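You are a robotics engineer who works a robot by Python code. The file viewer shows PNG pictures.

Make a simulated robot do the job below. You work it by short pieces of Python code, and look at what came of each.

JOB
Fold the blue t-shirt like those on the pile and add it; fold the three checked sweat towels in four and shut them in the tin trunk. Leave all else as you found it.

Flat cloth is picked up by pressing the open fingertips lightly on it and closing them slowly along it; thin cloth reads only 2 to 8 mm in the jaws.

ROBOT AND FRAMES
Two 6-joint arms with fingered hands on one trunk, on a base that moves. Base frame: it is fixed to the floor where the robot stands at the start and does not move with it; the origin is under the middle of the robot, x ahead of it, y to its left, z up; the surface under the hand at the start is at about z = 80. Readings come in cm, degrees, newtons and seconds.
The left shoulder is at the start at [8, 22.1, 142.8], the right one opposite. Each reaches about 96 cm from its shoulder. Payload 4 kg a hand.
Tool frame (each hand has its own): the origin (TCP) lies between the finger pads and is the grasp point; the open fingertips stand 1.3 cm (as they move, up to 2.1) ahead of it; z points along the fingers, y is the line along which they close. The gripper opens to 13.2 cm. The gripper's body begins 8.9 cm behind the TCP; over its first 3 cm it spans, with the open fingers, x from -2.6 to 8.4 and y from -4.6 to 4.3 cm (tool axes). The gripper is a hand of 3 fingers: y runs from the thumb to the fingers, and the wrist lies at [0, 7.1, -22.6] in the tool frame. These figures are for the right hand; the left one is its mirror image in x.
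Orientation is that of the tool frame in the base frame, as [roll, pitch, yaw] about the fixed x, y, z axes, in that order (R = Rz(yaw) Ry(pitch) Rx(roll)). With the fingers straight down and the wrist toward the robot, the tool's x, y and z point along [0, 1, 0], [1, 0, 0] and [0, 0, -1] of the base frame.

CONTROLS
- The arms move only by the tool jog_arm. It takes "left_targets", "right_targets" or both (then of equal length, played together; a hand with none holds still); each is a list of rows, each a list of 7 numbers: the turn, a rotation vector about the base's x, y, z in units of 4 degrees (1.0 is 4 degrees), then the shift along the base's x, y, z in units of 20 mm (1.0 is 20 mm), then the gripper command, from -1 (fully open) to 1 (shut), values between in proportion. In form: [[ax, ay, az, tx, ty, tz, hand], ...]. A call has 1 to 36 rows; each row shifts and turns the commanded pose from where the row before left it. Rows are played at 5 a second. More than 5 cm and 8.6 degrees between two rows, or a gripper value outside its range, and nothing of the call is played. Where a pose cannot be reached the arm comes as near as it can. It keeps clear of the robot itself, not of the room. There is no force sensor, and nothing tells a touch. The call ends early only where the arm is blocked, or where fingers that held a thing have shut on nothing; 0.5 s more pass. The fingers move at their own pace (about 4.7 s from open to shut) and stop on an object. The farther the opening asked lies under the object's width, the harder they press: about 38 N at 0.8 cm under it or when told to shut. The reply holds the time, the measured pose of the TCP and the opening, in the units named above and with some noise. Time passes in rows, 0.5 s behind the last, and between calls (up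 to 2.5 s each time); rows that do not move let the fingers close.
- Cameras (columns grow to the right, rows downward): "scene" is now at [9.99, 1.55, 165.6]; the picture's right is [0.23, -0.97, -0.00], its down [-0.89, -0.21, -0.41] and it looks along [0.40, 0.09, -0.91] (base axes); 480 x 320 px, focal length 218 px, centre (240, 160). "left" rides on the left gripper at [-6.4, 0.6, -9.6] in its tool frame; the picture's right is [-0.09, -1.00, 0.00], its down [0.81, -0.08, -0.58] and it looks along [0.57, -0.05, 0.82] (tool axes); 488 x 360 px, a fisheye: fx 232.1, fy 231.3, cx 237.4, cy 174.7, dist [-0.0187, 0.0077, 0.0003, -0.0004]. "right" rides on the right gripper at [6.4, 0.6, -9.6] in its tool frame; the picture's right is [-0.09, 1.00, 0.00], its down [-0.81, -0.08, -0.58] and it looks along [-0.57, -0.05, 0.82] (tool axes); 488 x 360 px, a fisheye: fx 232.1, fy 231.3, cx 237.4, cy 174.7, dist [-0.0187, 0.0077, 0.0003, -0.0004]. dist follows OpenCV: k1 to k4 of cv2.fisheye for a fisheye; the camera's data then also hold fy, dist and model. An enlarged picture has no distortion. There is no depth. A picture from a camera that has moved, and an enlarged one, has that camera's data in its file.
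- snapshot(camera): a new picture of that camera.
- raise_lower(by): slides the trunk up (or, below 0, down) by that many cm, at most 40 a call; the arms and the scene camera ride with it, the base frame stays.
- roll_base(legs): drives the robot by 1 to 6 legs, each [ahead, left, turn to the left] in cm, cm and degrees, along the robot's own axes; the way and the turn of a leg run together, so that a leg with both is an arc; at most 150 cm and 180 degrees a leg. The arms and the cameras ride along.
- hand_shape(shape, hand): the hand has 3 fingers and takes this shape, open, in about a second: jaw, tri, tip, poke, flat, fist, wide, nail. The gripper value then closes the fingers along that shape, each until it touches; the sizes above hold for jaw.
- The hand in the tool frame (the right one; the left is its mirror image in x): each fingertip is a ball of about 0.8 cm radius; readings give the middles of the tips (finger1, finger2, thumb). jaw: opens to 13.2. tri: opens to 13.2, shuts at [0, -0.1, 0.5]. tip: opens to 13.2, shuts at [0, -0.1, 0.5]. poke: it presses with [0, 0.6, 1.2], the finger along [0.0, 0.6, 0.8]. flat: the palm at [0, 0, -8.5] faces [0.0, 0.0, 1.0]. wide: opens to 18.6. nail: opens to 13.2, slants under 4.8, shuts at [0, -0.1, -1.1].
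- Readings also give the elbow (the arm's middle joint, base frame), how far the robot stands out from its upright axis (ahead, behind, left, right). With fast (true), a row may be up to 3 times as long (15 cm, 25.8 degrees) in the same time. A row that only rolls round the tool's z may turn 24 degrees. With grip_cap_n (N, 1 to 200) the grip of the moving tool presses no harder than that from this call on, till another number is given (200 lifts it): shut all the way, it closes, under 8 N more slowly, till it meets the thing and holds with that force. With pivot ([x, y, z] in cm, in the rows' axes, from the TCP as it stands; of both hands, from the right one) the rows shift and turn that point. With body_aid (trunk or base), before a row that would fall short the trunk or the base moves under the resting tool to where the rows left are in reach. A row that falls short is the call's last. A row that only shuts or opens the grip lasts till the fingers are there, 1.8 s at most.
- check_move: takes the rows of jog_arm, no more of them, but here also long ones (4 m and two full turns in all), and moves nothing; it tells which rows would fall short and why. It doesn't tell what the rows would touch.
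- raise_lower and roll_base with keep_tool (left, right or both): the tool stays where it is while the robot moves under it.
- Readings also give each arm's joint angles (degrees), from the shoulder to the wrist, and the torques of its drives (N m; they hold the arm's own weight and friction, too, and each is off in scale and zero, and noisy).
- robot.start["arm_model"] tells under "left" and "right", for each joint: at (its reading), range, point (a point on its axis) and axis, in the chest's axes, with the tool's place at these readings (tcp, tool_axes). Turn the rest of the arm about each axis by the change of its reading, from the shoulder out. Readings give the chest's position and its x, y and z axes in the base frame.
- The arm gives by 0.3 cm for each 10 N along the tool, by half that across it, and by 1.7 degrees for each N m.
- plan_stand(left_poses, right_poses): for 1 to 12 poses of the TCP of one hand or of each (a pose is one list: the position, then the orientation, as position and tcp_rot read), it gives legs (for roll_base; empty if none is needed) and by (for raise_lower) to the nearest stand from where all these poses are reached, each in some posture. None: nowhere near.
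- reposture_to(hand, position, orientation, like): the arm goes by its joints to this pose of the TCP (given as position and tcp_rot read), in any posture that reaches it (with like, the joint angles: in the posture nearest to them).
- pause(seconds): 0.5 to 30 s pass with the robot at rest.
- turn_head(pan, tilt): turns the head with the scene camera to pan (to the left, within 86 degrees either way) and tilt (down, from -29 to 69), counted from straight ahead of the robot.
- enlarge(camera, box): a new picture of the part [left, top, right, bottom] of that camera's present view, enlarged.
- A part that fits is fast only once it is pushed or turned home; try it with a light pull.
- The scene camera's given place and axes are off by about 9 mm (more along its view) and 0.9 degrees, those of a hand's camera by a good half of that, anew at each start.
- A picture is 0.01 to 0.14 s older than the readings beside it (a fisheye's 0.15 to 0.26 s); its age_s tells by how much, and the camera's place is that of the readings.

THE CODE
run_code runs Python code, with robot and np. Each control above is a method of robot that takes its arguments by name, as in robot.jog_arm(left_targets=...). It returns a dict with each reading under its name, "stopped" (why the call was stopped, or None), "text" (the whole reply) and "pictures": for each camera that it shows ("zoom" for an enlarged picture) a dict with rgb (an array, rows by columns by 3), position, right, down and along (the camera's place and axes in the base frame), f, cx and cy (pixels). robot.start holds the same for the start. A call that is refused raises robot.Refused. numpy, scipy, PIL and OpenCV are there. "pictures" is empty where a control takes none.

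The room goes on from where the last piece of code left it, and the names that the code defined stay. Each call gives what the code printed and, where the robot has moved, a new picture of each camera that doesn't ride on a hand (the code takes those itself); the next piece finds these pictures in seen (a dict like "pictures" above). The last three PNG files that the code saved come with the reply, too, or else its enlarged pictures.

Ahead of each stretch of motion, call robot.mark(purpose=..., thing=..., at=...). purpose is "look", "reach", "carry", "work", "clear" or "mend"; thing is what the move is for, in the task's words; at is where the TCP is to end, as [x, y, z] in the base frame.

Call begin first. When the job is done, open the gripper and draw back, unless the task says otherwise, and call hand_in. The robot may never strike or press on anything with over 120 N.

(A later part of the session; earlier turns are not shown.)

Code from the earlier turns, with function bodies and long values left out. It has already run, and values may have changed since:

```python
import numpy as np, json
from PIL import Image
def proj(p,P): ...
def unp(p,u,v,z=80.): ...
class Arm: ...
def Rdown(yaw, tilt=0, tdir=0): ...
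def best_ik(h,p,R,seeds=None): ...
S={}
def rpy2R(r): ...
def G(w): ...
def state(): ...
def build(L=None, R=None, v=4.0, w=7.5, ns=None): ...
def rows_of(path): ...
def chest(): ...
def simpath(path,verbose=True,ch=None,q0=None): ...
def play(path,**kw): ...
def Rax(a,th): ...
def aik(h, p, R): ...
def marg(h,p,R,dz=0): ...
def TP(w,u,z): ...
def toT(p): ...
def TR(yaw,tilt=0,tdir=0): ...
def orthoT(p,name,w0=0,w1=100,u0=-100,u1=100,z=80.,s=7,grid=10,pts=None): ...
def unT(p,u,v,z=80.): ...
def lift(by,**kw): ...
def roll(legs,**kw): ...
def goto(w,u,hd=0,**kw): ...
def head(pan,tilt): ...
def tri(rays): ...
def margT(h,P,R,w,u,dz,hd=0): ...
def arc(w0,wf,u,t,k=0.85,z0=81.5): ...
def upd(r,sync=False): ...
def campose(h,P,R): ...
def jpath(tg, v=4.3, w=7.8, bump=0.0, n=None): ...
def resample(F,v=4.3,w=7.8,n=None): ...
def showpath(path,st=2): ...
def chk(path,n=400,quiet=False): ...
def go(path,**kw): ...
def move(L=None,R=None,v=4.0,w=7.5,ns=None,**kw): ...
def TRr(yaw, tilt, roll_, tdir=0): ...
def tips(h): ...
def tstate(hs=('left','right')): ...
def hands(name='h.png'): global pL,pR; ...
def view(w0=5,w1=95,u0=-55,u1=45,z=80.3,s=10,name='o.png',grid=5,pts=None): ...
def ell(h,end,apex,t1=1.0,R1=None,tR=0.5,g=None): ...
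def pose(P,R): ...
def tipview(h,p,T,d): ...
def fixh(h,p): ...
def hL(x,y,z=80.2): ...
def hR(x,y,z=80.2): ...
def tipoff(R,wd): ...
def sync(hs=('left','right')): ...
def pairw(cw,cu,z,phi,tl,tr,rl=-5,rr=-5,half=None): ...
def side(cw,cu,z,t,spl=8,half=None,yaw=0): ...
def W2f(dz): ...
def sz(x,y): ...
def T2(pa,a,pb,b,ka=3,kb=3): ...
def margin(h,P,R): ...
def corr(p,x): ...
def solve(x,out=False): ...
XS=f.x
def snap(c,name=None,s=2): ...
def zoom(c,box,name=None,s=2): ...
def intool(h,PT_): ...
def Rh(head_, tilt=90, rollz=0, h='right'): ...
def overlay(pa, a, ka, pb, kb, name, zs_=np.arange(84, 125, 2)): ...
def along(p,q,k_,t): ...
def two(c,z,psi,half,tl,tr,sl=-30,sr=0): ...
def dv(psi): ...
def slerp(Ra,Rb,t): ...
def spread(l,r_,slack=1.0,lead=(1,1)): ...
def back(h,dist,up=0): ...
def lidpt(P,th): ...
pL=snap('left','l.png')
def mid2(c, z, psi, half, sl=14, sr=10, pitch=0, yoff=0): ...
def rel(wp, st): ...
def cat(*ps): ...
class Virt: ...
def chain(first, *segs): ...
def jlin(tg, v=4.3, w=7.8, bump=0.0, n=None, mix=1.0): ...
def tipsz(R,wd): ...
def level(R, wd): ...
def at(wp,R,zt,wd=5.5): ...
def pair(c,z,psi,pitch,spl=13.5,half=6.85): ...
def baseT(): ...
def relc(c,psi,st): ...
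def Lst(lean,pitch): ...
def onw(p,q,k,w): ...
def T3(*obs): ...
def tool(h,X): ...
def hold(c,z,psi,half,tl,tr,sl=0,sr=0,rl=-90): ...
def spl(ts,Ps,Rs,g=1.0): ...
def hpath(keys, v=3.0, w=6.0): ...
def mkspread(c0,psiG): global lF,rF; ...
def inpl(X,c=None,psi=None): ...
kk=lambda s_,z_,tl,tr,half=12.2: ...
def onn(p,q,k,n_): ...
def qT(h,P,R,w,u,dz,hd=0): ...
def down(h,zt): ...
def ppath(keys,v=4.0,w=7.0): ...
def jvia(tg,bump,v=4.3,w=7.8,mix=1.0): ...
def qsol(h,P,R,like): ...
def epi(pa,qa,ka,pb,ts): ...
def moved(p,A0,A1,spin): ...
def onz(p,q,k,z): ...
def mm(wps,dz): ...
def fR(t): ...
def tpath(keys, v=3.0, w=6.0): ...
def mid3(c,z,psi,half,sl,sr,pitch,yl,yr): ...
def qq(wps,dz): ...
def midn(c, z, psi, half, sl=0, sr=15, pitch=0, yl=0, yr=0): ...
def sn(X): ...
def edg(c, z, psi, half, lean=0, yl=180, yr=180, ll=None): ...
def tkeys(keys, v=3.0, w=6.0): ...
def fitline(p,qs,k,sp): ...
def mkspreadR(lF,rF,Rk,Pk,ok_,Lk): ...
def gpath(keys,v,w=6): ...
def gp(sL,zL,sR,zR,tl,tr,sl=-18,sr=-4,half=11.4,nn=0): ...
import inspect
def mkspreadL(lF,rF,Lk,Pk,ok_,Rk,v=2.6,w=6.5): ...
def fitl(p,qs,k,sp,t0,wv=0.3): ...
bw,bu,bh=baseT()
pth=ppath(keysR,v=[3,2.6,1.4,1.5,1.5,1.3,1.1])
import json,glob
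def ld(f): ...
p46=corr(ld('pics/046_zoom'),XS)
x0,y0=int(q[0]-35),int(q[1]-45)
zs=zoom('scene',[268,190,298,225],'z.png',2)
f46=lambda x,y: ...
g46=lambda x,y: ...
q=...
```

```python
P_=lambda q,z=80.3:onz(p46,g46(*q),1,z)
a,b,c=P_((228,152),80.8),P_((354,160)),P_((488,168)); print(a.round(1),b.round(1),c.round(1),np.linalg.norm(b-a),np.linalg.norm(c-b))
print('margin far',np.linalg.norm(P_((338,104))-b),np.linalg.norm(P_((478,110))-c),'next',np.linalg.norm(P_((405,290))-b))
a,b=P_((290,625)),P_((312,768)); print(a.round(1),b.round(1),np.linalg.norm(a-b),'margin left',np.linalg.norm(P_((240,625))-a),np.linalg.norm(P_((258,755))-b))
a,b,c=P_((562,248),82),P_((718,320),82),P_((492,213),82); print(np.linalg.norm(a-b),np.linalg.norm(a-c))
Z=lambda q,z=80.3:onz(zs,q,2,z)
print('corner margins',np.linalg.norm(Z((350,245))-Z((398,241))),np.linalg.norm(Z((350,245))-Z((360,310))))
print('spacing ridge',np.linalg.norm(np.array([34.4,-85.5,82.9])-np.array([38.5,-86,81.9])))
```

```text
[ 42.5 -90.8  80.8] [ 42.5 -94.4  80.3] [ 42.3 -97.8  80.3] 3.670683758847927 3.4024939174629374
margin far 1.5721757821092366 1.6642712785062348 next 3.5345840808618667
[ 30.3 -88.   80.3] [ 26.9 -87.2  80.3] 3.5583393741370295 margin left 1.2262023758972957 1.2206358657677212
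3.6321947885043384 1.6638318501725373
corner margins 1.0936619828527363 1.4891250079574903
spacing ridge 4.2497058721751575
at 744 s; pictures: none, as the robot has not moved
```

```python
PH=TP(40.5,-99,89); RH=TR(107,0)
print(margT('right',PH,RH,bw,bu,3),qT('right',PH,RH,bw,bu,3),margT('right',TP(40.5,-99,81),RH,bw,bu,3))
for hd_,tl_ in[(-35,72),(-25,70),(-35,60)]:
  for P_w in[(48,-52,100),(50,-56,100),(52,-54,102)]:
    print(hd_,tl_,P_w,round(margT('left',TP(*P_w),Rh(hd_,tl_,0,'left'),bw,bu,3)),qT('left',TP(*P_w),Rh(hd_,tl_,0,'left'),bw,bu,3))
print('holder')
for hd_ in(-30,-15,0):
  for tl_ in(20,35,50):
    print(hd_,tl_,[round(margT('right',TP(*P_w),Rh(hd_,tl_),2.5,-19,15.4)) for P_w in[(58,-18,122),(62,-18,124),(62,-25,124)]],qT('right',TP(62,-18,124),Rh(hd_,tl_),2.5,-19,15.4))
print(S['right_joint angles'],S['left_joint angles'])
```

```text
28.6638685401833 [   2.  -16.    0.  117.  -38.  -86. -112.] 39.10501160154857
-35 72 (48, -52, 100) 9 [  29.  -17.    0.  110.   77. -106.   11.]
-35 72 (50, -56, 100) 18 [ 19. -16.   0. 110.  77. -97.  13.]
-35 72 (52, -54, 102) 15 [  22.  -13.    0.  110.   77. -100.   17.]
-25 70 (48, -52, 100) 21 [ 26. -23.   0. 115.  75. -94.  15.]
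-25 70 (50, -56, 100) 32 [ 15. -22.   0. 115.  74. -83.  18.]
-25 70 (52, -54, 102) 28 [ 18. -18.   0. 115.  74. -87.  22.]
-35 60 (48, -52, 100) 8 [  25.  -15.    0.  116.   70. -107.   25.]
-35 60 (50, -56, 100) 16 [ 16. -15.   0. 115.  69. -99.  28.]
-35 60 (52, -54, 102) 12 [  19.  -10.    0.  115.   70. -103.   31.]
holder
-30 20 [28, 27, 24] [-27.  23.   0. 109.   8. -88. 142.]
-30 35 [30, 34, 28] [-33.  17.   0. 112.  -5. -78. 138.]
-30 50 [31, 34, 27] [-38.  12.   0. 113. -19. -66. 136.]
-15 20 [24, 24, 19] [-23.  23.   0. 109.  20. -91. 129.]
-15 35 [27, 32, 27] [-28.  15.   0. 115.  10. -80. 123.]
-15 50 [25, 29, 24] [-32.   8.   0. 118.   1. -65. 118.]
0 20 [19, 18, 13] [-20.  23.   0. 108.  31. -97. 116.]
0 35 [26, 30, 26] [-23.  15.   0. 116.  25. -85. 108.]
0 50 [23, 27, 23] [-25.   6.   0. 120.  21. -69.  99.]
[-18.2, 19.1, 0.0, 99.7, -15.2, -69.9, -144.7] [-4.7, 16.5, 0.0, 102.4, 15.9, -65.9, 172.7]
at 744 s; pictures: none, as the robot has not moved
```

```python
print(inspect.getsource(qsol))
RH=TR(-62,0); PH=TP(40.5,-98.5,90)
print(margT('right',PH,RH,bw,bu,3),qT('right',PH,RH,bw,bu,3))
pth=jlin({'left':(TP(47,-50,99),Rh(-25,70,0,'left'),G(2.8)),'right':(PH,RH,G(4.5))},bump={'left':3,'right':4})
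showpath(pth,2); simpath(pth); print(chk(pth))
```

```text
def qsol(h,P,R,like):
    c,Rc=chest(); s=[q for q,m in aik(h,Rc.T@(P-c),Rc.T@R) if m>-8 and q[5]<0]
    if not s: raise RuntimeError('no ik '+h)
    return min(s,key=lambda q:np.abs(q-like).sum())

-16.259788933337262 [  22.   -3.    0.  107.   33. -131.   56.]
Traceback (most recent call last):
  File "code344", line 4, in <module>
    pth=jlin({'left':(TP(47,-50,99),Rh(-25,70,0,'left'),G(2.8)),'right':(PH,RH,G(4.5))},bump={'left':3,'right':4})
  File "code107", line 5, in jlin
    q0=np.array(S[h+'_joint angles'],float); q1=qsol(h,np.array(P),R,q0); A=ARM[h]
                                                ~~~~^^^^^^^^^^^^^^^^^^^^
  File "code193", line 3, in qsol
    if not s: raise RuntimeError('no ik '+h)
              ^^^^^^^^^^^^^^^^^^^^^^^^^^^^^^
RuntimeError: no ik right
at 744 s; pictures: none, as the robot has not moved
```

```python
for yw in(-75,-62,-45):
  for tl_,td in((15,0),(25,0),(35,0),(25,-15),(25,15)):
    print(yw,tl_,td,[round(margT('right',TP(40.5,-99,z),TR(yw,tl_,td),bw,bu,3)) for z in(81.5,89,100)],qT('right',TP(40.5,-99,81.5),TR(yw,tl_,td),bw,bu,3))
print('present')
for ps_ in(50,65,80):
  for tl_,td in((30,50),(45,50),(45,30),(60,50)):
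    print(ps_,tl_,td,[round(margT('right',TP(*P_w),TR(ps_,tl_,td),2.5,-19,15.4)) for P_w in[(58,-18,122),(62,-18,124)]],qT('right',TP(62,-18,124),TR(ps_,tl_,td),2.5,-19,15.4))
```

```text
-75 15 0 [10, 0, -14] [  29.  -13.    0.  101.   35. -105.   44.]
-75 25 0 [17, 7, -7] [ 34. -17.   0. 103.  38. -98.  34.]
-75 35 0 [22, 13, 0] [ 38. -21.   0. 103.  43. -93.  22.]
-75 25 -15 [22, 12, -4] [ 29. -19.   0. 106.  33. -93.  39.]
-75 25 15 [10, 1, -11] [  37.  -14.    0.   99.   42. -105.   32.]
-62 15 0 [6, -5, -21] [  27.  -11.    0.  100.   29. -109.   35.]
-62 25 0 [13, 2, -13] [  31.  -16.    0.  103.   32. -102.   26.]
-62 35 0 [20, 10, -5] [ 35. -20.   0. 104.  35. -95.  15.]
-62 25 -15 [18, 6, -11] [ 26. -18.   0. 106.  27. -97.  31.]
-62 25 15 [7, -3, -17] [  35.  -13.    0.  100.   35. -108.   23.]
-45 15 0 [1, -11, -28] [  24.  -10.    0.  100.   20. -114.   22.]
-45 25 0 [10, -2, -19] [  27.  -15.    0.  104.   22. -105.   14.]
-45 35 0 [19, 8, -10] [ 31. -20.   0. 105.  25. -96.   5.]
-45 25 -15 [13, 1, -17] [  22.  -17.    0.  106.   18. -102.   20.]
-45 25 15 [4, -7, -23] [  31.  -13.    0.  100.   26. -111.   10.]
present
50 30 50 [-24, -23] [ -22.   32.    0.   98.   -7. -138.  -33.]
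50 45 50 [-11, -12] [ -18.   23.    0.  107.    3. -127.  -30.]
50 45 30 [-8, -8] [ -26.   21.    0.  111.  -15. -123.  -28.]
50 60 50 [5, 3] [ -15.   15.    0.  113.   12. -112.  -29.]
65 30 50 [-18, -18] [ -23.   30.    0.  100.  -17. -133.  -50.]
65 45 50 [-6, -6] [ -20.   22.    0.  109.   -6. -121.  -45.]
65 45 30 [-3, -3] [ -28.   19.    0.  112.  -24. -118.  -42.]
65 60 50 [11, 9] [ -17.   13.    0.  115.    3. -106.  -42.]
80 30 50 [-11, -10] [ -25.   28.    0.  103.  -24. -125.  -65.]
80 45 50 [1, 1] [ -22.   20.    0.  112.  -14. -114.  -58.]
80 45 30 [4, 4] [ -30.   18.    0.  113.  -32. -111.  -55.]
80 60 50 [18, 16] [-19.  11.   0. 117.  -4. -99. -53.]
at 744 s; pictures: none, as the robot has not moved
```

```python
RH=TR(104,0); PH=TP(40.5,-99,89)
pth=jlin({'left':(TP(47,-50,99),Rh(-25,70,0,'left'),G(2.8)),'right':(PH,RH,G(4.5))},bump={'left':3,'right':5})
showpath(pth,2); simpath(pth)
print([ (toT(p[0]).round().tolist()) for p in pth['right']][:8])
print(chk(pth))
```

```text
left [[67, -57, 105], [64, -56, 105], [62, -55, 105], [59, -54, 105], [56, -53, 104], [54, -52, 103], [51, -52, 102], [49, -51, 100], [47, -50, 99]]
right [[66, -75, 104], [63, -79, 104], [59, -82, 104], [56, -85, 103], [53, -88, 101], [49, -91, 98], [46, -94, 95], [43, -96, 92], [40, -99, 89]]
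left rows 17 maxerr 0.00 bad [] qmin [ -5. -22.   0. 103.  17. -99.  12.] qmax [ 32.  17.   0. 125.  75. -70. 167.] end [ 32. -22.   0. 113.  75. -99.  12.] step 13
right rows 17 maxerr 0.00 bad [] qmin [ -17.  -15.    0.  102.  -38.  -94. -143.] qmax [   1.   18.    0.  121.  -17.  -73. -109.] end [   1.  -15.    0.  116.  -38.  -89. -109.] step 4
[[66.0, -75.0, 104.0], [65.0, -77.0, 104.0], [63.0, -79.0, 104.0], [61.0, -80.0, 104.0], [59.0, -82.0, 104.0], [58.0, -83.0, 103.0], [56.0, -85.0, 103.0], [54.0, -86.0, 102.0]]
every row is in reach
True
at 744 s; pictures: scene
```

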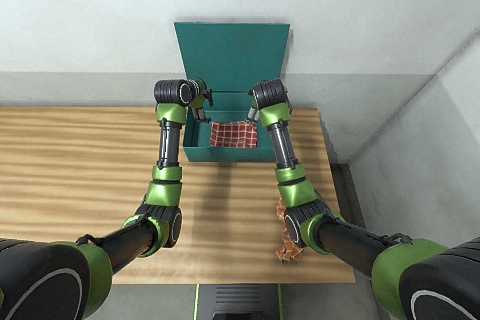

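```python
robot.mark(purpose='reach',thing='orange sweat towel',at=[float(x) for x in TP(40.5,-99,81.4).round(1)])
ok=go(pth)
tstate(); hands()
zs=zoom('scene',[260,170,350,270],'z.png',2)
zr=zoom('right',[100,20,400,330],'zr.png',2)
```

```text
left T [ 46.97 -49.87  99.06] cmd-meas [ 0.03 -0.13 -0.06] w 2.93 tipz [99.21 96.98 98.04] tq [0.04, 2.32, -0.27, 7.32, 1.16, 0.0, -0.36]
right T [ 40.48 -98.89  89.02] cmd-meas [ 0.02 -0.11 -0.02] w 4.37 tipz [87.74 87.8  87.86] tq [-0.66, 5.26, 0.0, 9.22, -0.47, -0.1, -0.21]
at 748 s; pictures: scene, h.png, z.png, zr.png
```

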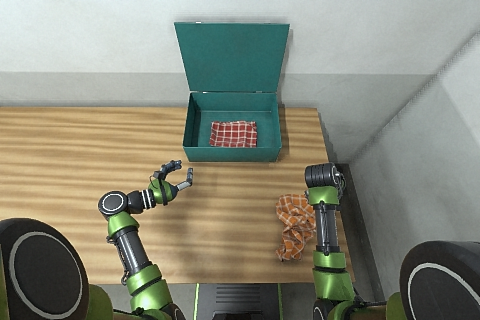

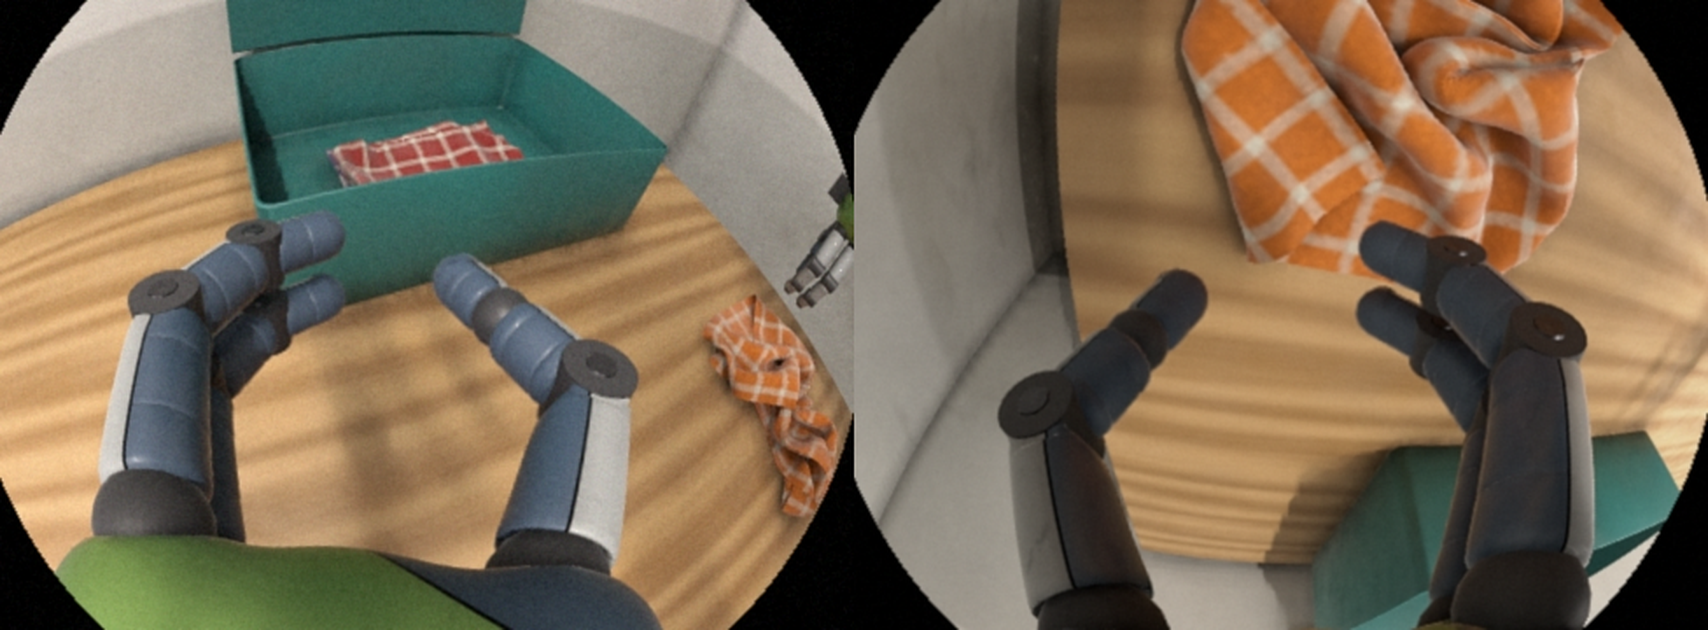

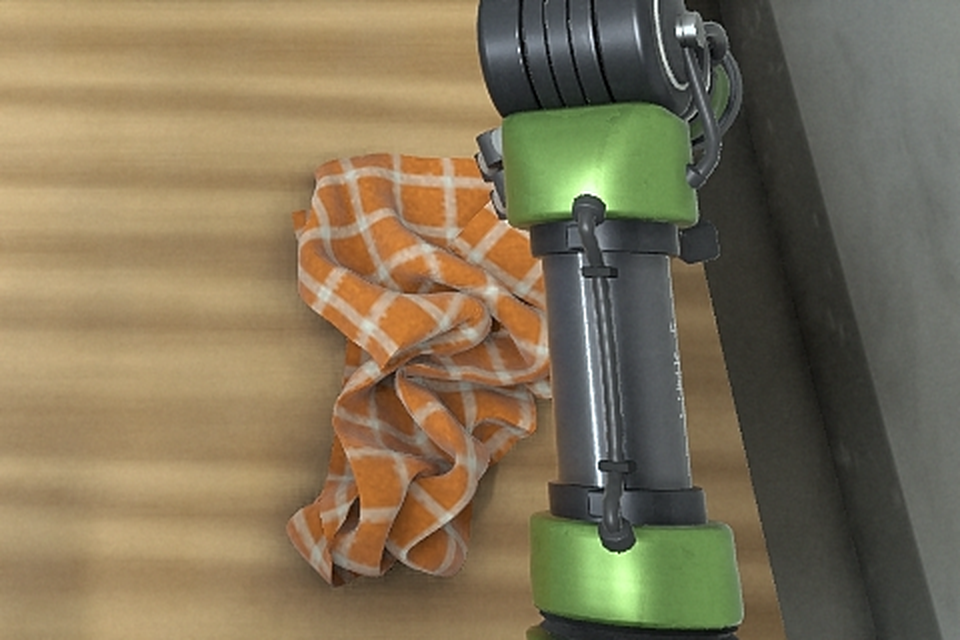

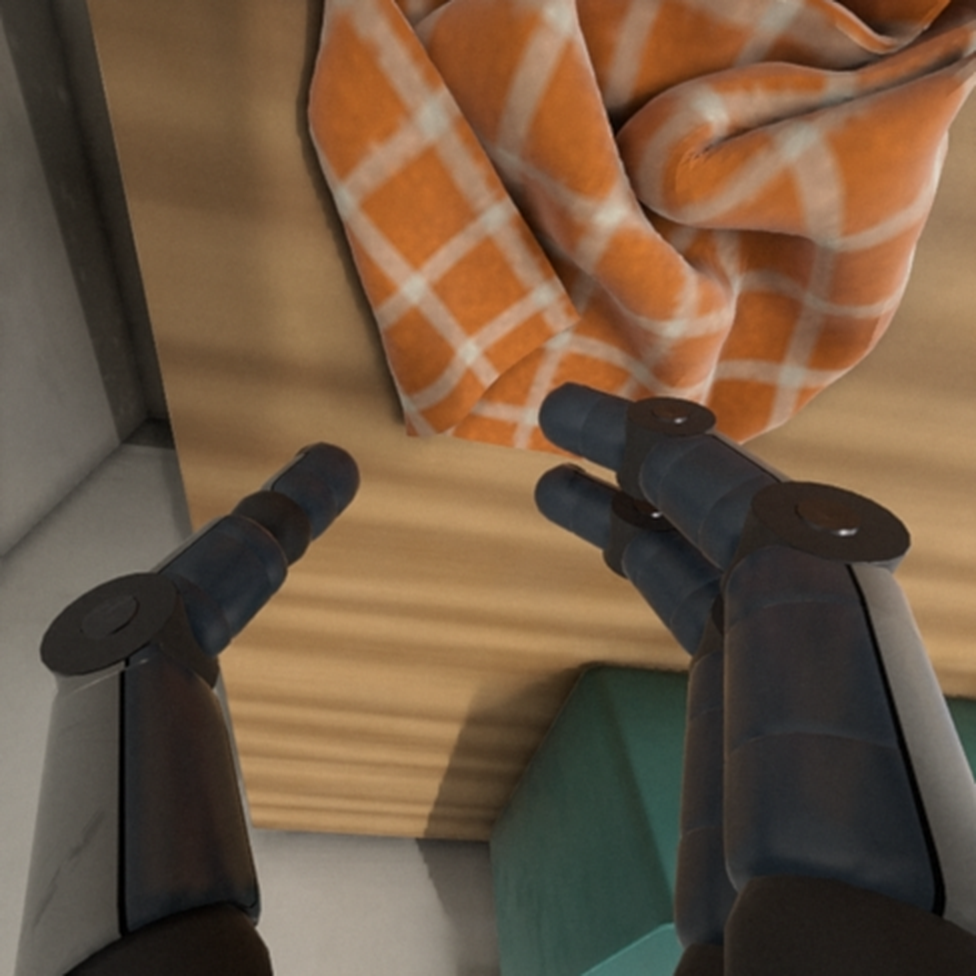

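```python
print('loop',T3((p46,g46(585,112),1),(zr,(412,432),2)))
print('x1',T3((p46,g46(562,248),1),(zr,(470,355),2)))
print('x2',T3((p46,g46(718,320),1),(zr,(415,291),2)))
print('lowx',T3((p46,g46(488,168),1),(zr,(528,417),2)))
for q,z in [((580,320),81.5),((580,320),82.5),((400,390),81),((375,310),81),((335,200),81)]: print(q,onz(zr,q,2,z).round(1))
print(tips('right').round(1))
zr2=zoom('right',[200,70,330,180],'zr.png',2)
zl=zoom('left',[390,150,480,240],'zl.png',2)
```

```text
loop (array([ 43.3, -99.7,  81.7]), [0.06, 0.06])
x1 (array([ 39.9, -97.9,  81.3]), [0.12, 0.12])
x2 (array([  37.7, -100.3,   82. ]), [0.13, 0.13])
lowx (array([ 41.4, -95.5,  82.8]), [0.11, 0.11])
(580, 320) [ 38.  -94.3  81.5]
(580, 320) [ 37.8 -94.6  82.5]
(400, 390) [  41.9 -100.4   81. ]
(375, 310) [  39.  -101.7   81. ]
(335, 200) [  35.7 -103.2   81. ]
[[  38.6  -96.3   88.5]
 [  41.   -95.6   88.6]
 [  41.2 -101.9   88.7]]
at 748 s; pictures: zr.png, zl.png
```

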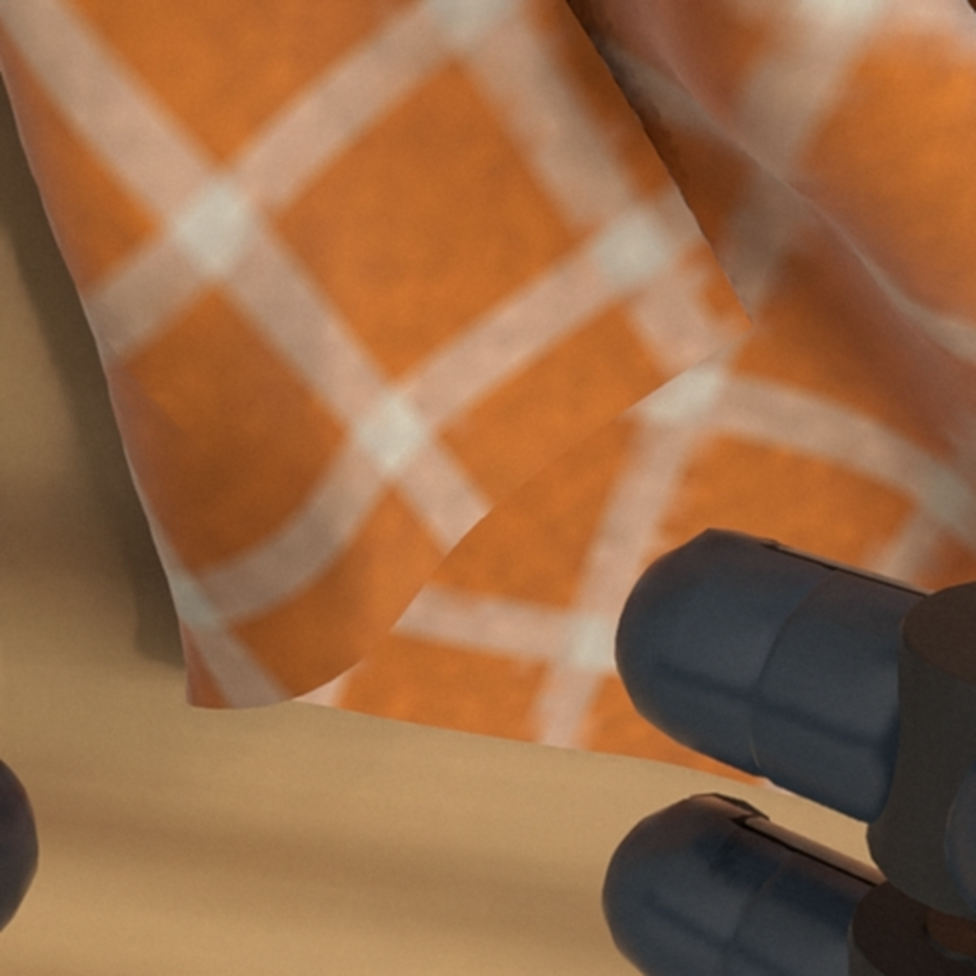

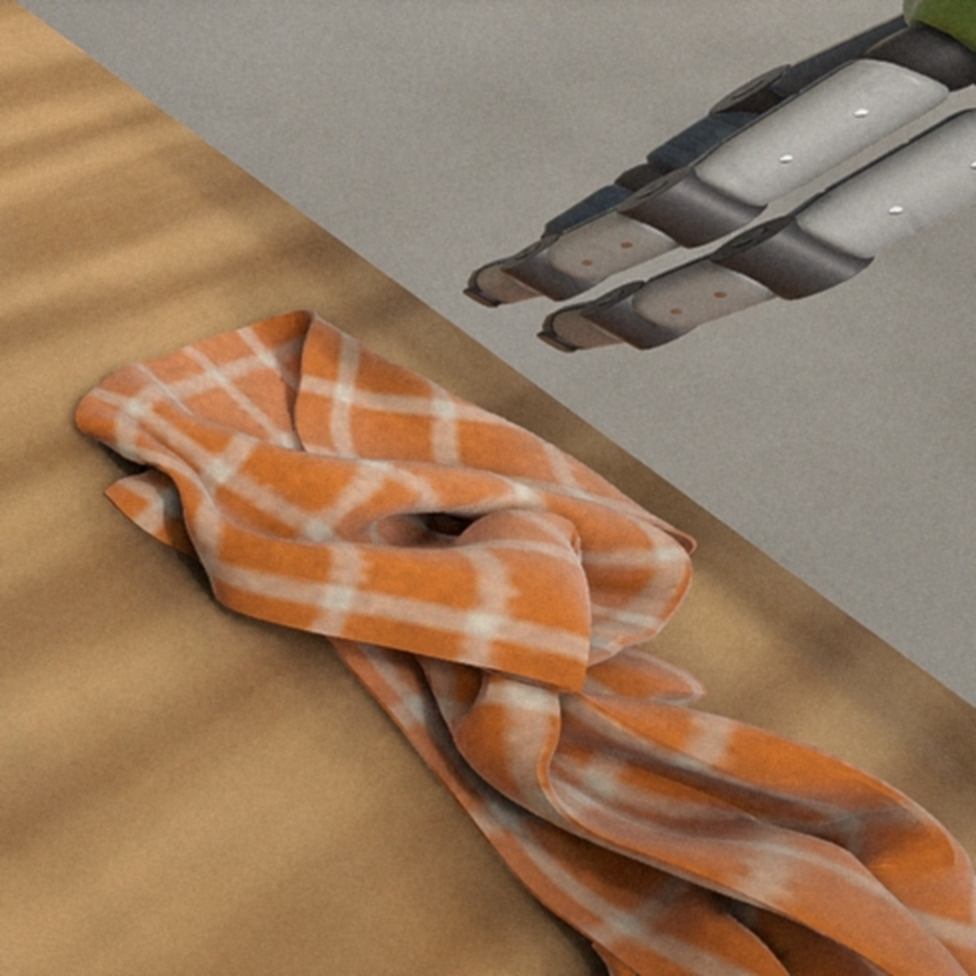

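```python
P1=TP(40.3,-100.3,81.35)
robot.mark(purpose='reach',thing='orange sweat towel',at=[float(x) for x in P1.round(1)])
ok=move(R=[(P1+[0,0,2.2],TR(108,0),None),(P1,None,None)],v=[2.2,0.8])
tstate(('right',))
ok=ok and move(R=[(None,None,G(0.4)),(None,None,1.0)],ns=[9,2])
tstate(('right',)); hands()
```

```text
right T [  40.23 -100.17   81.57] cmd-meas [ 0.07 -0.13 -0.22] w 4.41 tipz [80.3  80.35 80.4 ] tq [0.35, 6.29, 0.35, 7.07, -0.11, 0.05, -0.02]
right T [  40.26 -100.18   81.37] cmd-meas [ 0.04 -0.12 -0.02] w 1.14 tipz [80.39 80.21 80.7 ] tq [-0.42, 6.4, -0.24, 8.37, -0.42, 0.04, -0.15]
at 753 s; pictures: scene, h.png
```

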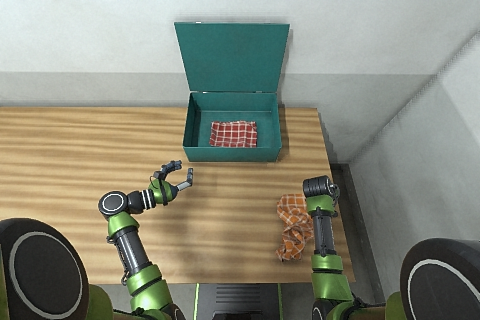

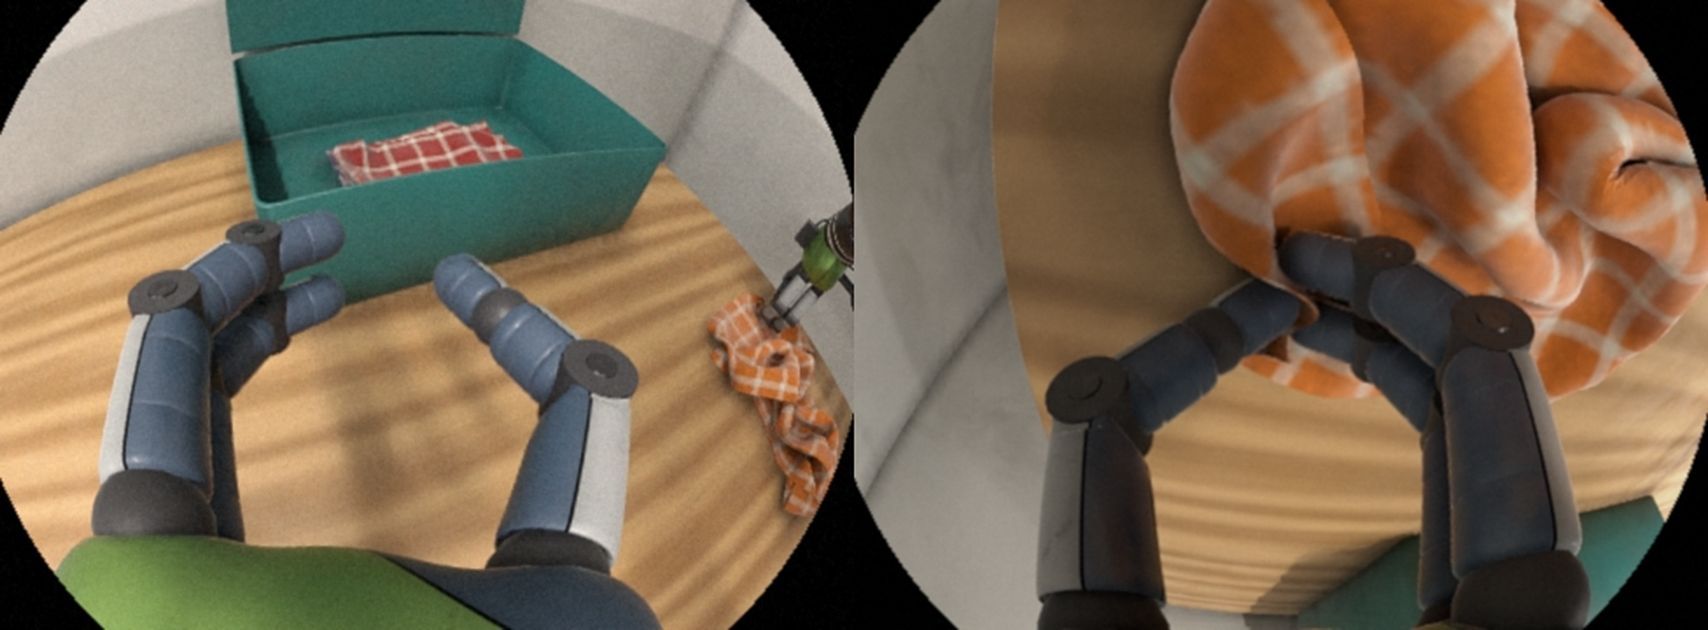

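```python
robot.mark(purpose='carry',thing='orange sweat towel',at=[float(x) for x in TP(50,-28,130).round(1)])
lift(12.4)
tstate(); hands()
for P_w in[(48,-80,130),(52,-75,130),(52,-72,128),(54,-70,130),(50,-70,132)]:
    print(P_w,[(round(margT('right',TP(*P_w),Rh(-15,tl_),bw,bu,15.4))) for tl_ in(25,35,50)],qT('right',TP(*P_w),Rh(-15,35),bw,bu,15.4))
print(S['right_joint angles'])
```

```text
left T [ 46.93 -49.9  111.29] cmd-meas [0. 0. 0.] w 2.93 tipz [111.44 109.21 110.27] tq [-0.15, 3.16, -0.64, 6.79, 1.29, -0.1, -0.25]
right T [  40.29 -100.28   93.56] cmd-meas [0. 0. 0.] w 1.1 tipz [92.57 92.4  92.89] tq [-0.91, 7.4, -0.07, 9.85, -0.53, -0.11, -0.25]
(48, -80, 130) [1, -3, -5] [ -18.    0.    0.  150.   18. -100.  121.]
(52, -75, 130) [9, 6, 4] [-25.   7.   0. 141.  12. -97. 124.]
(52, -72, 128) [13, 10, 8] [-30.   6.   0. 137.   8. -92. 126.]
(54, -70, 130) [12, 14, 11] [-31.  12.   0. 133.   7. -94. 127.]
(50, -70, 132) [7, 7, 5] [ -35.   11.    0.  140.    4. -100.  130.]
[4.2, -16.1, 0.0, 104.0, -38.2, -74.6, -106.0]
at 755 s; pictures: scene, h.png
```

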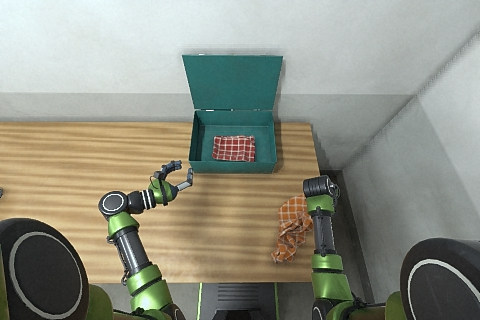

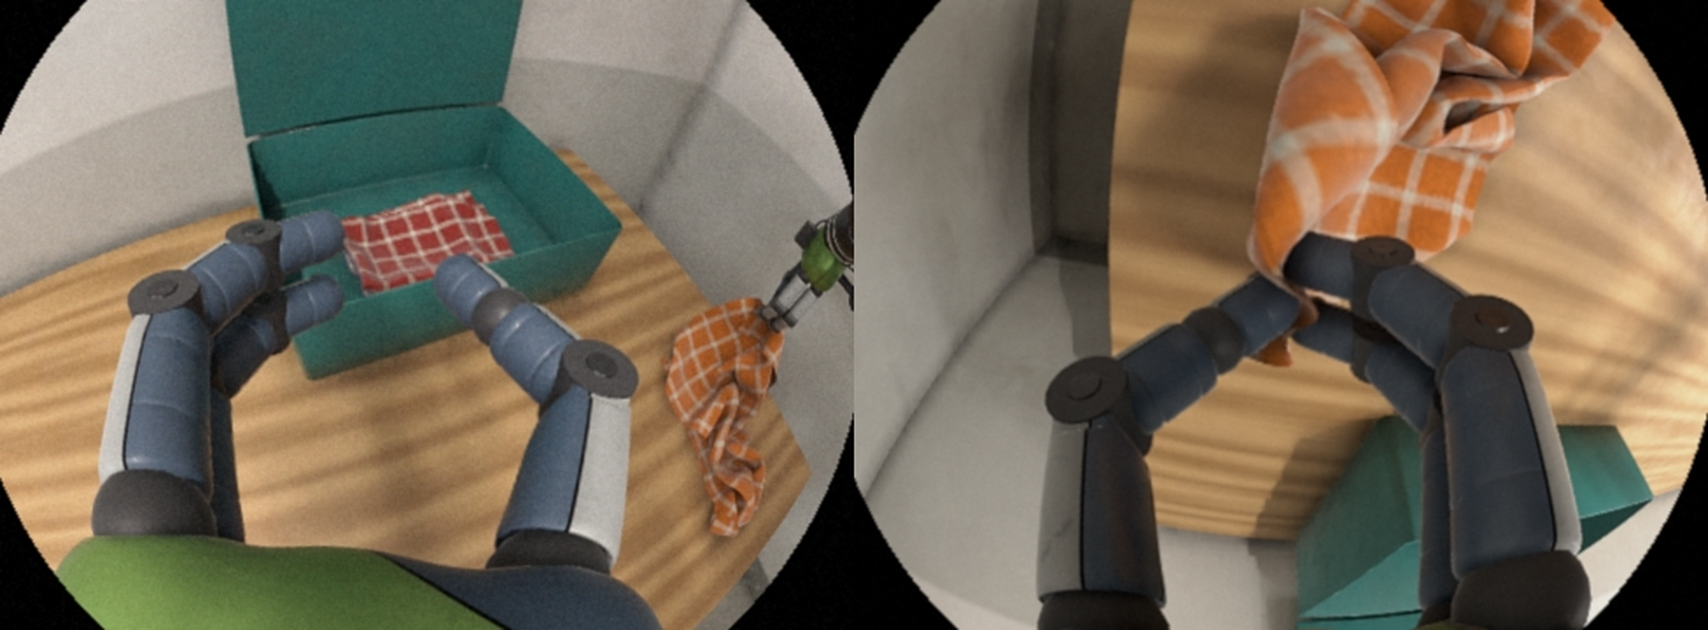

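```python
print('taker')
for P_w in[(55,-20,103),(55,-28,103),(60,-25,103),(62,-32,103),(50,-28,103)]:
    print(P_w,[(hd_,round(margT('left',TP(*P_w),Rh(hd_,72,0,'left'),2.5,-19,15.4))) for hd_ in(-30,-45,-60,-75,-90)])
print('holder')
for yw in(150,170,190):
  for tl_,td in((0,0),(20,0),(35,0),(20,45),(35,45),(35,80)):
    print(yw,tl_,td,[round(margT('right',TP(*P_w),TR(yw,tl_,td),2.5,-19,15.4)) for P_w in[(52,-28,124),(58,-28,124),(62,-30,124),(50,-30,116)]],qT('right',TP(58,-28,124),TR(yw,tl_,td),2.5,-19,15.4))
```

```text
taker
(55, -20, 103) [(-30, 56), (-45, 36), (-60, 18), (-75, 5), (-90, -3)]
(55, -28, 103) [(-30, 60), (-45, 48), (-60, 29), (-75, 14), (-90, 5)]
(60, -25, 103) [(-30, 63), (-45, 42), (-60, 25), (-75, 12), (-90, -99)]
(62, -32, 103) [(-30, 56), (-45, 49), (-60, 33), (-75, -99), (-90, -99)]
(50, -28, 103) [(-30, 53), (-45, 51), (-60, 30), (-75, 14), (-90, 2)]
holder
150 0 0 [6, 10, 14, 17] [ -22.   22.    0.  113.  -32. -105. -145.]
150 20 0 [14, 24, 29, 18] [ -26.   10.    0.  123.  -40.  -88. -136.]
150 35 0 [12, 20, 25, 18] [ -29.    1.    0.  127.  -49.  -72. -124.]
150 20 45 [12, 22, 27, 16] [ -17.   12.    0.  125.  -21.  -91. -135.]
150 35 45 [8, 17, 23, 13] [ -13.    3.    0.  130.  -14.  -76. -127.]
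150 35 80 [15, 22, 24, 19] [  -5.   13.    0.  122.    5.  -93. -131.]
170 0 0 [11, 12, 10, 16] [ -20.   20.    0.  116.  -19.  -99. -160.]
170 20 0 [12, 18, 15, 16] [ -23.    8.    0.  126.  -27.  -79. -154.]
170 35 0 [10, 18, 23, 16] [ -26.   -2.    0.  129.  -37.  -61. -144.]
170 20 45 [11, 20, 17, 15] [ -14.    9.    0.  127.   -8.  -82. -152.]
170 35 45 [7, 17, 20, 14] [ -10.    0.    0.  130.   -1.  -65. -148.]
170 35 80 [14, 23, 21, 17] [  -2.   10.    0.  122.   17.  -84. -149.]
190 0 0 [-2, -4, -6, -2] [ -16.   19.    0.  117.   -4.  -97. -176.]
190 20 0 [-1, -3, -6, 2] [ -20.    7.    0.  128.  -11.  -75. -175.]
190 35 0 [6, 1, -4, 14] [ -22.   -3.    0.  131.  -19.  -55. -171.]
190 20 45 [1, -1, -4, -3] [ -11.    8.    0.  127.    7.  -78. -173.]
190 35 45 [-1, -2, -6, -4] [  -6.   -1.    0.  130.   17.  -59. -174.]
190 35 80 [4, 3, 0, -7] [   1.    9.    0.  121.   32.  -78. -169.]
at 755 s; pictures: none, as the robot has not moved
```

```python
Rq=TR(155,25,20)
pth=jlin({'right':(TP(51,-80,124),Rq,None)},v=3.2,bump=3)
showpath(pth,1); simpath(pth)
ok=go(pth)
tstate(); hands()
zs=zoom('scene',[220,100,350,260],'z.png',2)
```

```text
right [[41, -99, 96], [42, -97, 99], [43, -96, 102], [43, -95, 105], [44, -93, 107], [45, -91, 110], [46, -90, 112], [47, -88, 115], [48, -86, 117], [49, -84, 120], [50, -82, 122], [51, -80, 124]]
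right rows 12 maxerr 0.00 bad [] qmin [ -24.  -17.    0.  108.  -38.  -85. -135.] qmax [   1.   -4.    0.  139.  -31.  -76. -108.] end [ -24.   -4.    0.  139.  -31.  -82. -135.] step 5
left T [ 46.93 -49.89 111.4 ] cmd-meas [-0.   -0.01 -0.11] w 2.93 tipz [111.55 109.32 110.38] tq [-0.99, 2.03, -0.44, 7.3, 1.28, 0.0, -0.2]
right T [ 51.08 -79.9  124.13] cmd-meas [-0.08 -0.1  -0.13] w 1.06 tipz [122.6  123.13 123.58] tq [0.11, 10.81, 0.05, 8.01, -0.13, 0.54, -0.2]
at 760 s; pictures: scene, h.png, z.png
```

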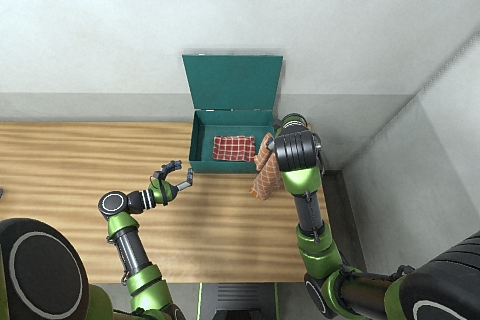

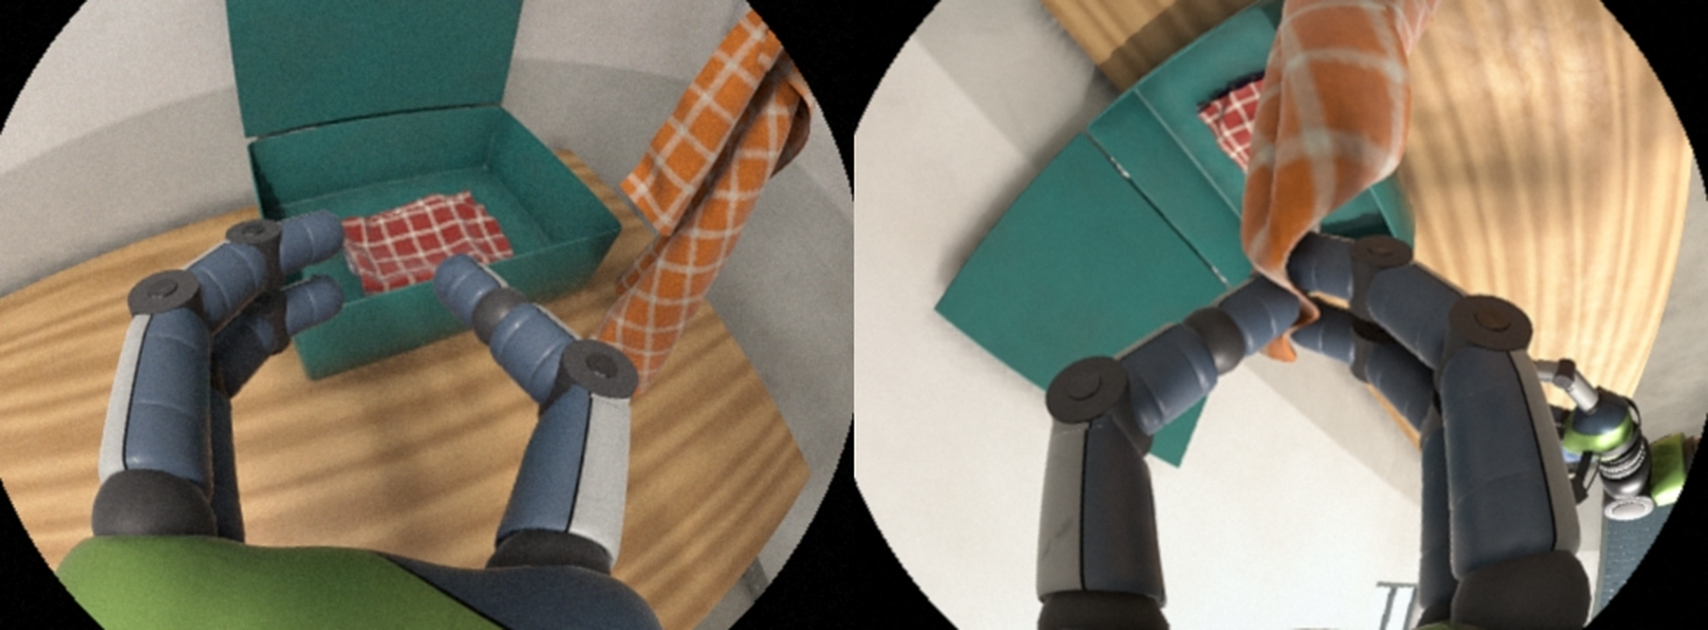

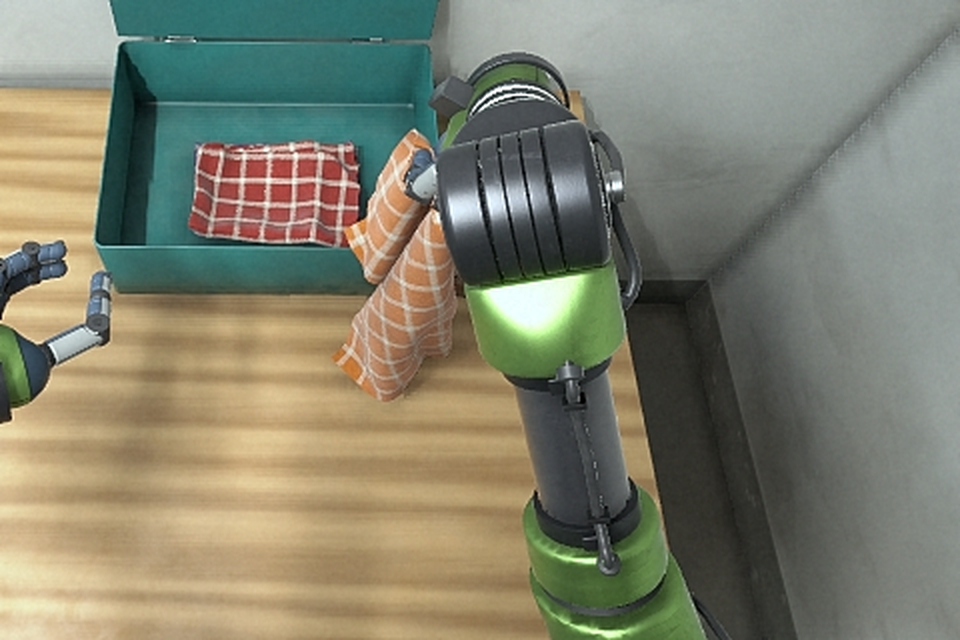

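```python
zl=zoom('left',[335,0,488,153],'zl.png',2)
z2=zoom('scene',[245,125,295,205],'z.png',2)
print('P',T3((pL,(621,187),1.75),(zs,(344,231),2)))
print('fold',T3((pL,(662,230),1.75),(zs,(372,283),2)))
print('top',T3((pL,(750,12),1.75),(zs,(414,130),2)))
print('foot',onz(zs,(331,357),2,80.3).round(1),onz(zs,(385,400),2,80.3).round(1))
```

```text
P (array([ 55.1, -73.7, 104.5]), [0.0, 0.0])
fold (array([ 50.6, -76.4, 102.8]), [0.33, 0.33])
top (array([ 54.1, -78.3, 122.8]), [0.22, 0.22])
foot [ 50.9 -73.4  80.3] [ 45.6 -79.7  80.3]
at 763 s; pictures: zl.png, z.png
```

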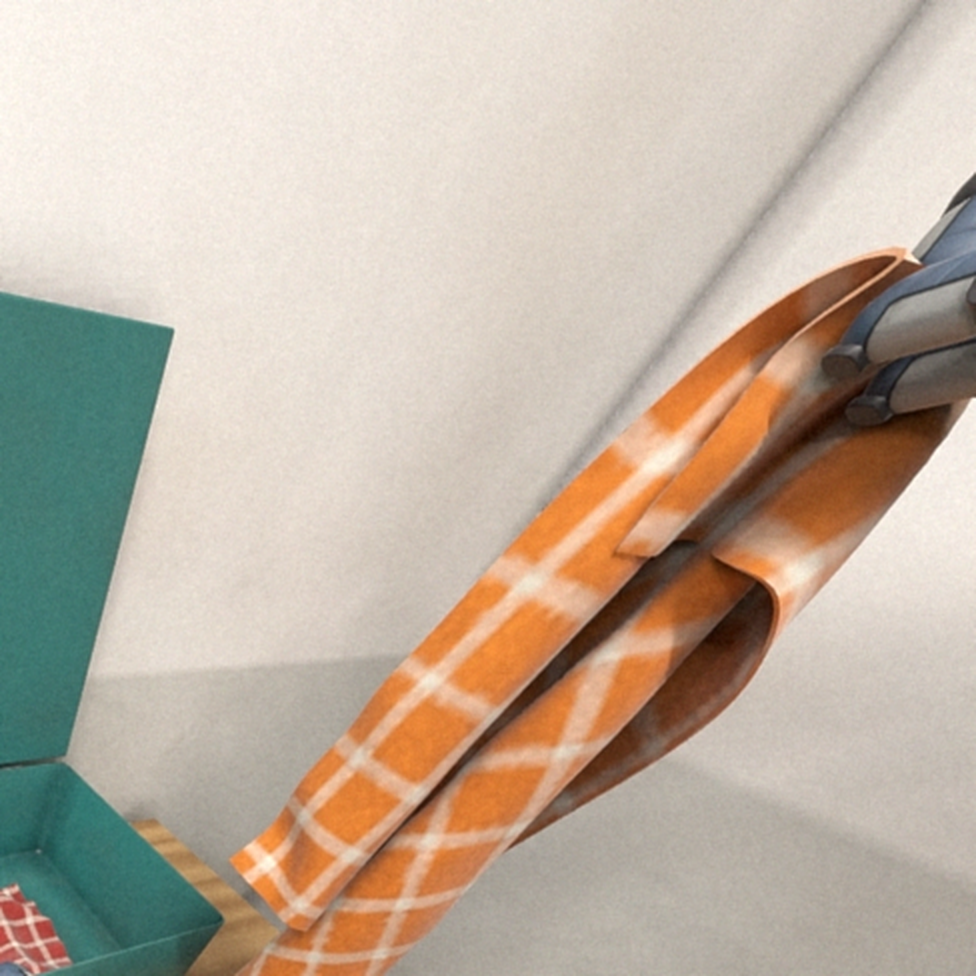

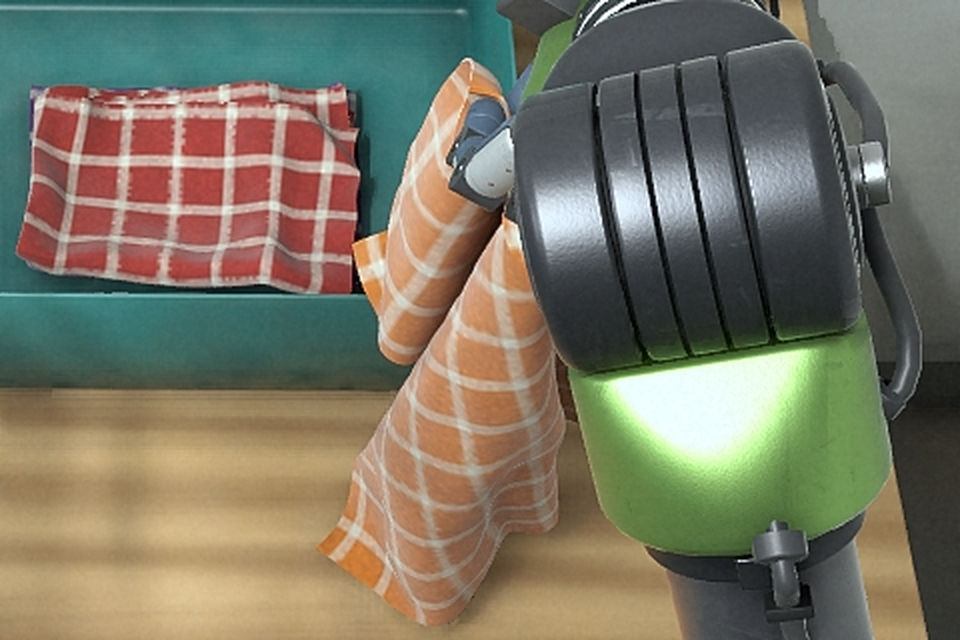

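```python
robot.mark(purpose='carry',thing='orange sweat towel',at=[float(x) for x in TP(59,-23,130).round(1)])
goto(2.4,-19.1,0); bw,bu,bh=baseT()
for hd_ in(5,-5,-15):
  for tl_ in(20,28,35):
    print(hd_,tl_,[round(margT('right',TP(*P_w),Rh(hd_,tl_),bw,bu,15.4)) for P_w in[(58,-24,130),(61,-24,130),(63,-22,130)]],qT('right',TP(61,-24,130),Rh(hd_,tl_),bw,bu,15.4))
tstate()
```

```text
base T [  2.1 -19.7   0. ] 1.2
5 20 [3, 5, 7] [ -13.   27.    0.  114.   40. -110.  115.]
5 28 [9, 10, 13] [ -14.   23.    0.  119.   37. -105.  110.]
5 35 [15, 16, 18] [-14.  18.   0. 123.  35. -99. 105.]
-5 20 [7, 9, 11] [ -15.   26.    0.  116.   33. -106.  122.]
-5 28 [12, 14, 16] [ -16.   22.    0.  121.   29. -101.  117.]
-5 35 [18, 20, 22] [-18.  18.   0. 124.  25. -95. 113.]
-15 20 [10, 12, 14] [ -17.   26.    0.  117.   25. -103.  129.]
-15 28 [15, 17, 19] [-19.  22.   0. 121.  19. -98. 125.]
-15 35 [18, 23, 25] [-21.  18.   0. 124.  15. -92. 121.]
left T [ 45.85   0.66 111.43] cmd-meas [0. 0. 0.] w 2.93 tipz [111.58 109.35 110.41] tq [0.28, 2.86, -0.05, 6.94, 1.26, 0.08, -0.17]
right T [ 50.54 -29.31 124.09] cmd-meas [0. 0. 0.] w 1.06 tipz [122.56 123.09 123.54] tq [-0.78, 12.14, -0.29, 8.26, -0.25, 0.4, -0.17]
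at 766 s; pictures: scene
```

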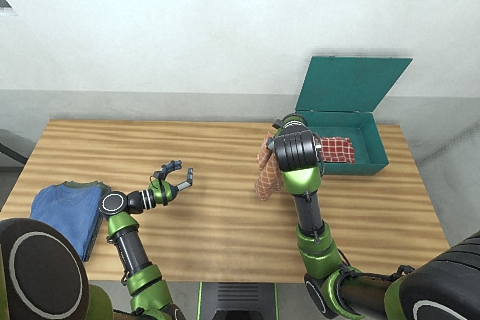

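```python
pth=jlin({'right':(TP(61,-23,130),Rh(-5,30),None),'left':(TP(45.5,-11.5,112),Rh(-42,72,0,'left'),G(2.8))},bump={'right':2.5,'left':0},w=8.3)
showpath(pth,3); simpath(pth)
robot.mark(purpose='work',thing='orange sweat towel',at=[float(x) for x in TP(61,-23,130).round(1)])
ok=go(pth)
tstate(); hands()
zs=zoom('scene',[190,70,320,210],'z.png',2)
```

```text
right [[51, -29, 125], [52, -28, 126], [53, -28, 127], [54, -27, 128], [55, -27, 129], [56, -26, 130], [57, -25, 130], [58, -25, 130], [59, -24, 130], [60, -24, 130], [61, -23, 130]]
left [[46, 0, 111], [46, -1, 112], [46, -2, 112], [46, -3, 112], [46, -5, 112], [46, -6, 112], [46, -7, 112], [46, -8, 112], [46, -9, 112], [46, -10, 112], [45, -11, 112]]
right rows 32 maxerr 0.00 bad [] qmin [ -23.  -13.    0.  121.  -27.  -99. -129.] qmax [ -8.  21.   0. 141.  26. -76. 117.] end [-17.  21.   0. 121.  26. -99. 117.] step 9
left rows 32 maxerr 0.01 bad [] qmin [  12.  -21.    0.  111.   75. -100.   12.] qmax [ 32. -19.   0. 113.  76. -97.  12.] end [ 12. -19.   0. 111.  76. -97.  12.] step 1
left T [ 45.54 -11.34 112.07] cmd-meas [-0.04 -0.16 -0.07] w 2.93 tipz [112.25 109.99 111.06] tq [-1.09, 2.79, 0.06, 7.4, 1.42, 0.09, -0.22]
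right T [ 60.93 -22.8  130.11] cmd-meas [ 0.07 -0.2  -0.11] w 1.03 tipz [129.68 128.55 129.55] tq [0.18, 21.99, -0.57, 7.98, 0.26, 0.3, -0.2]
at 775 s; pictures: scene, h.png, z.png
```

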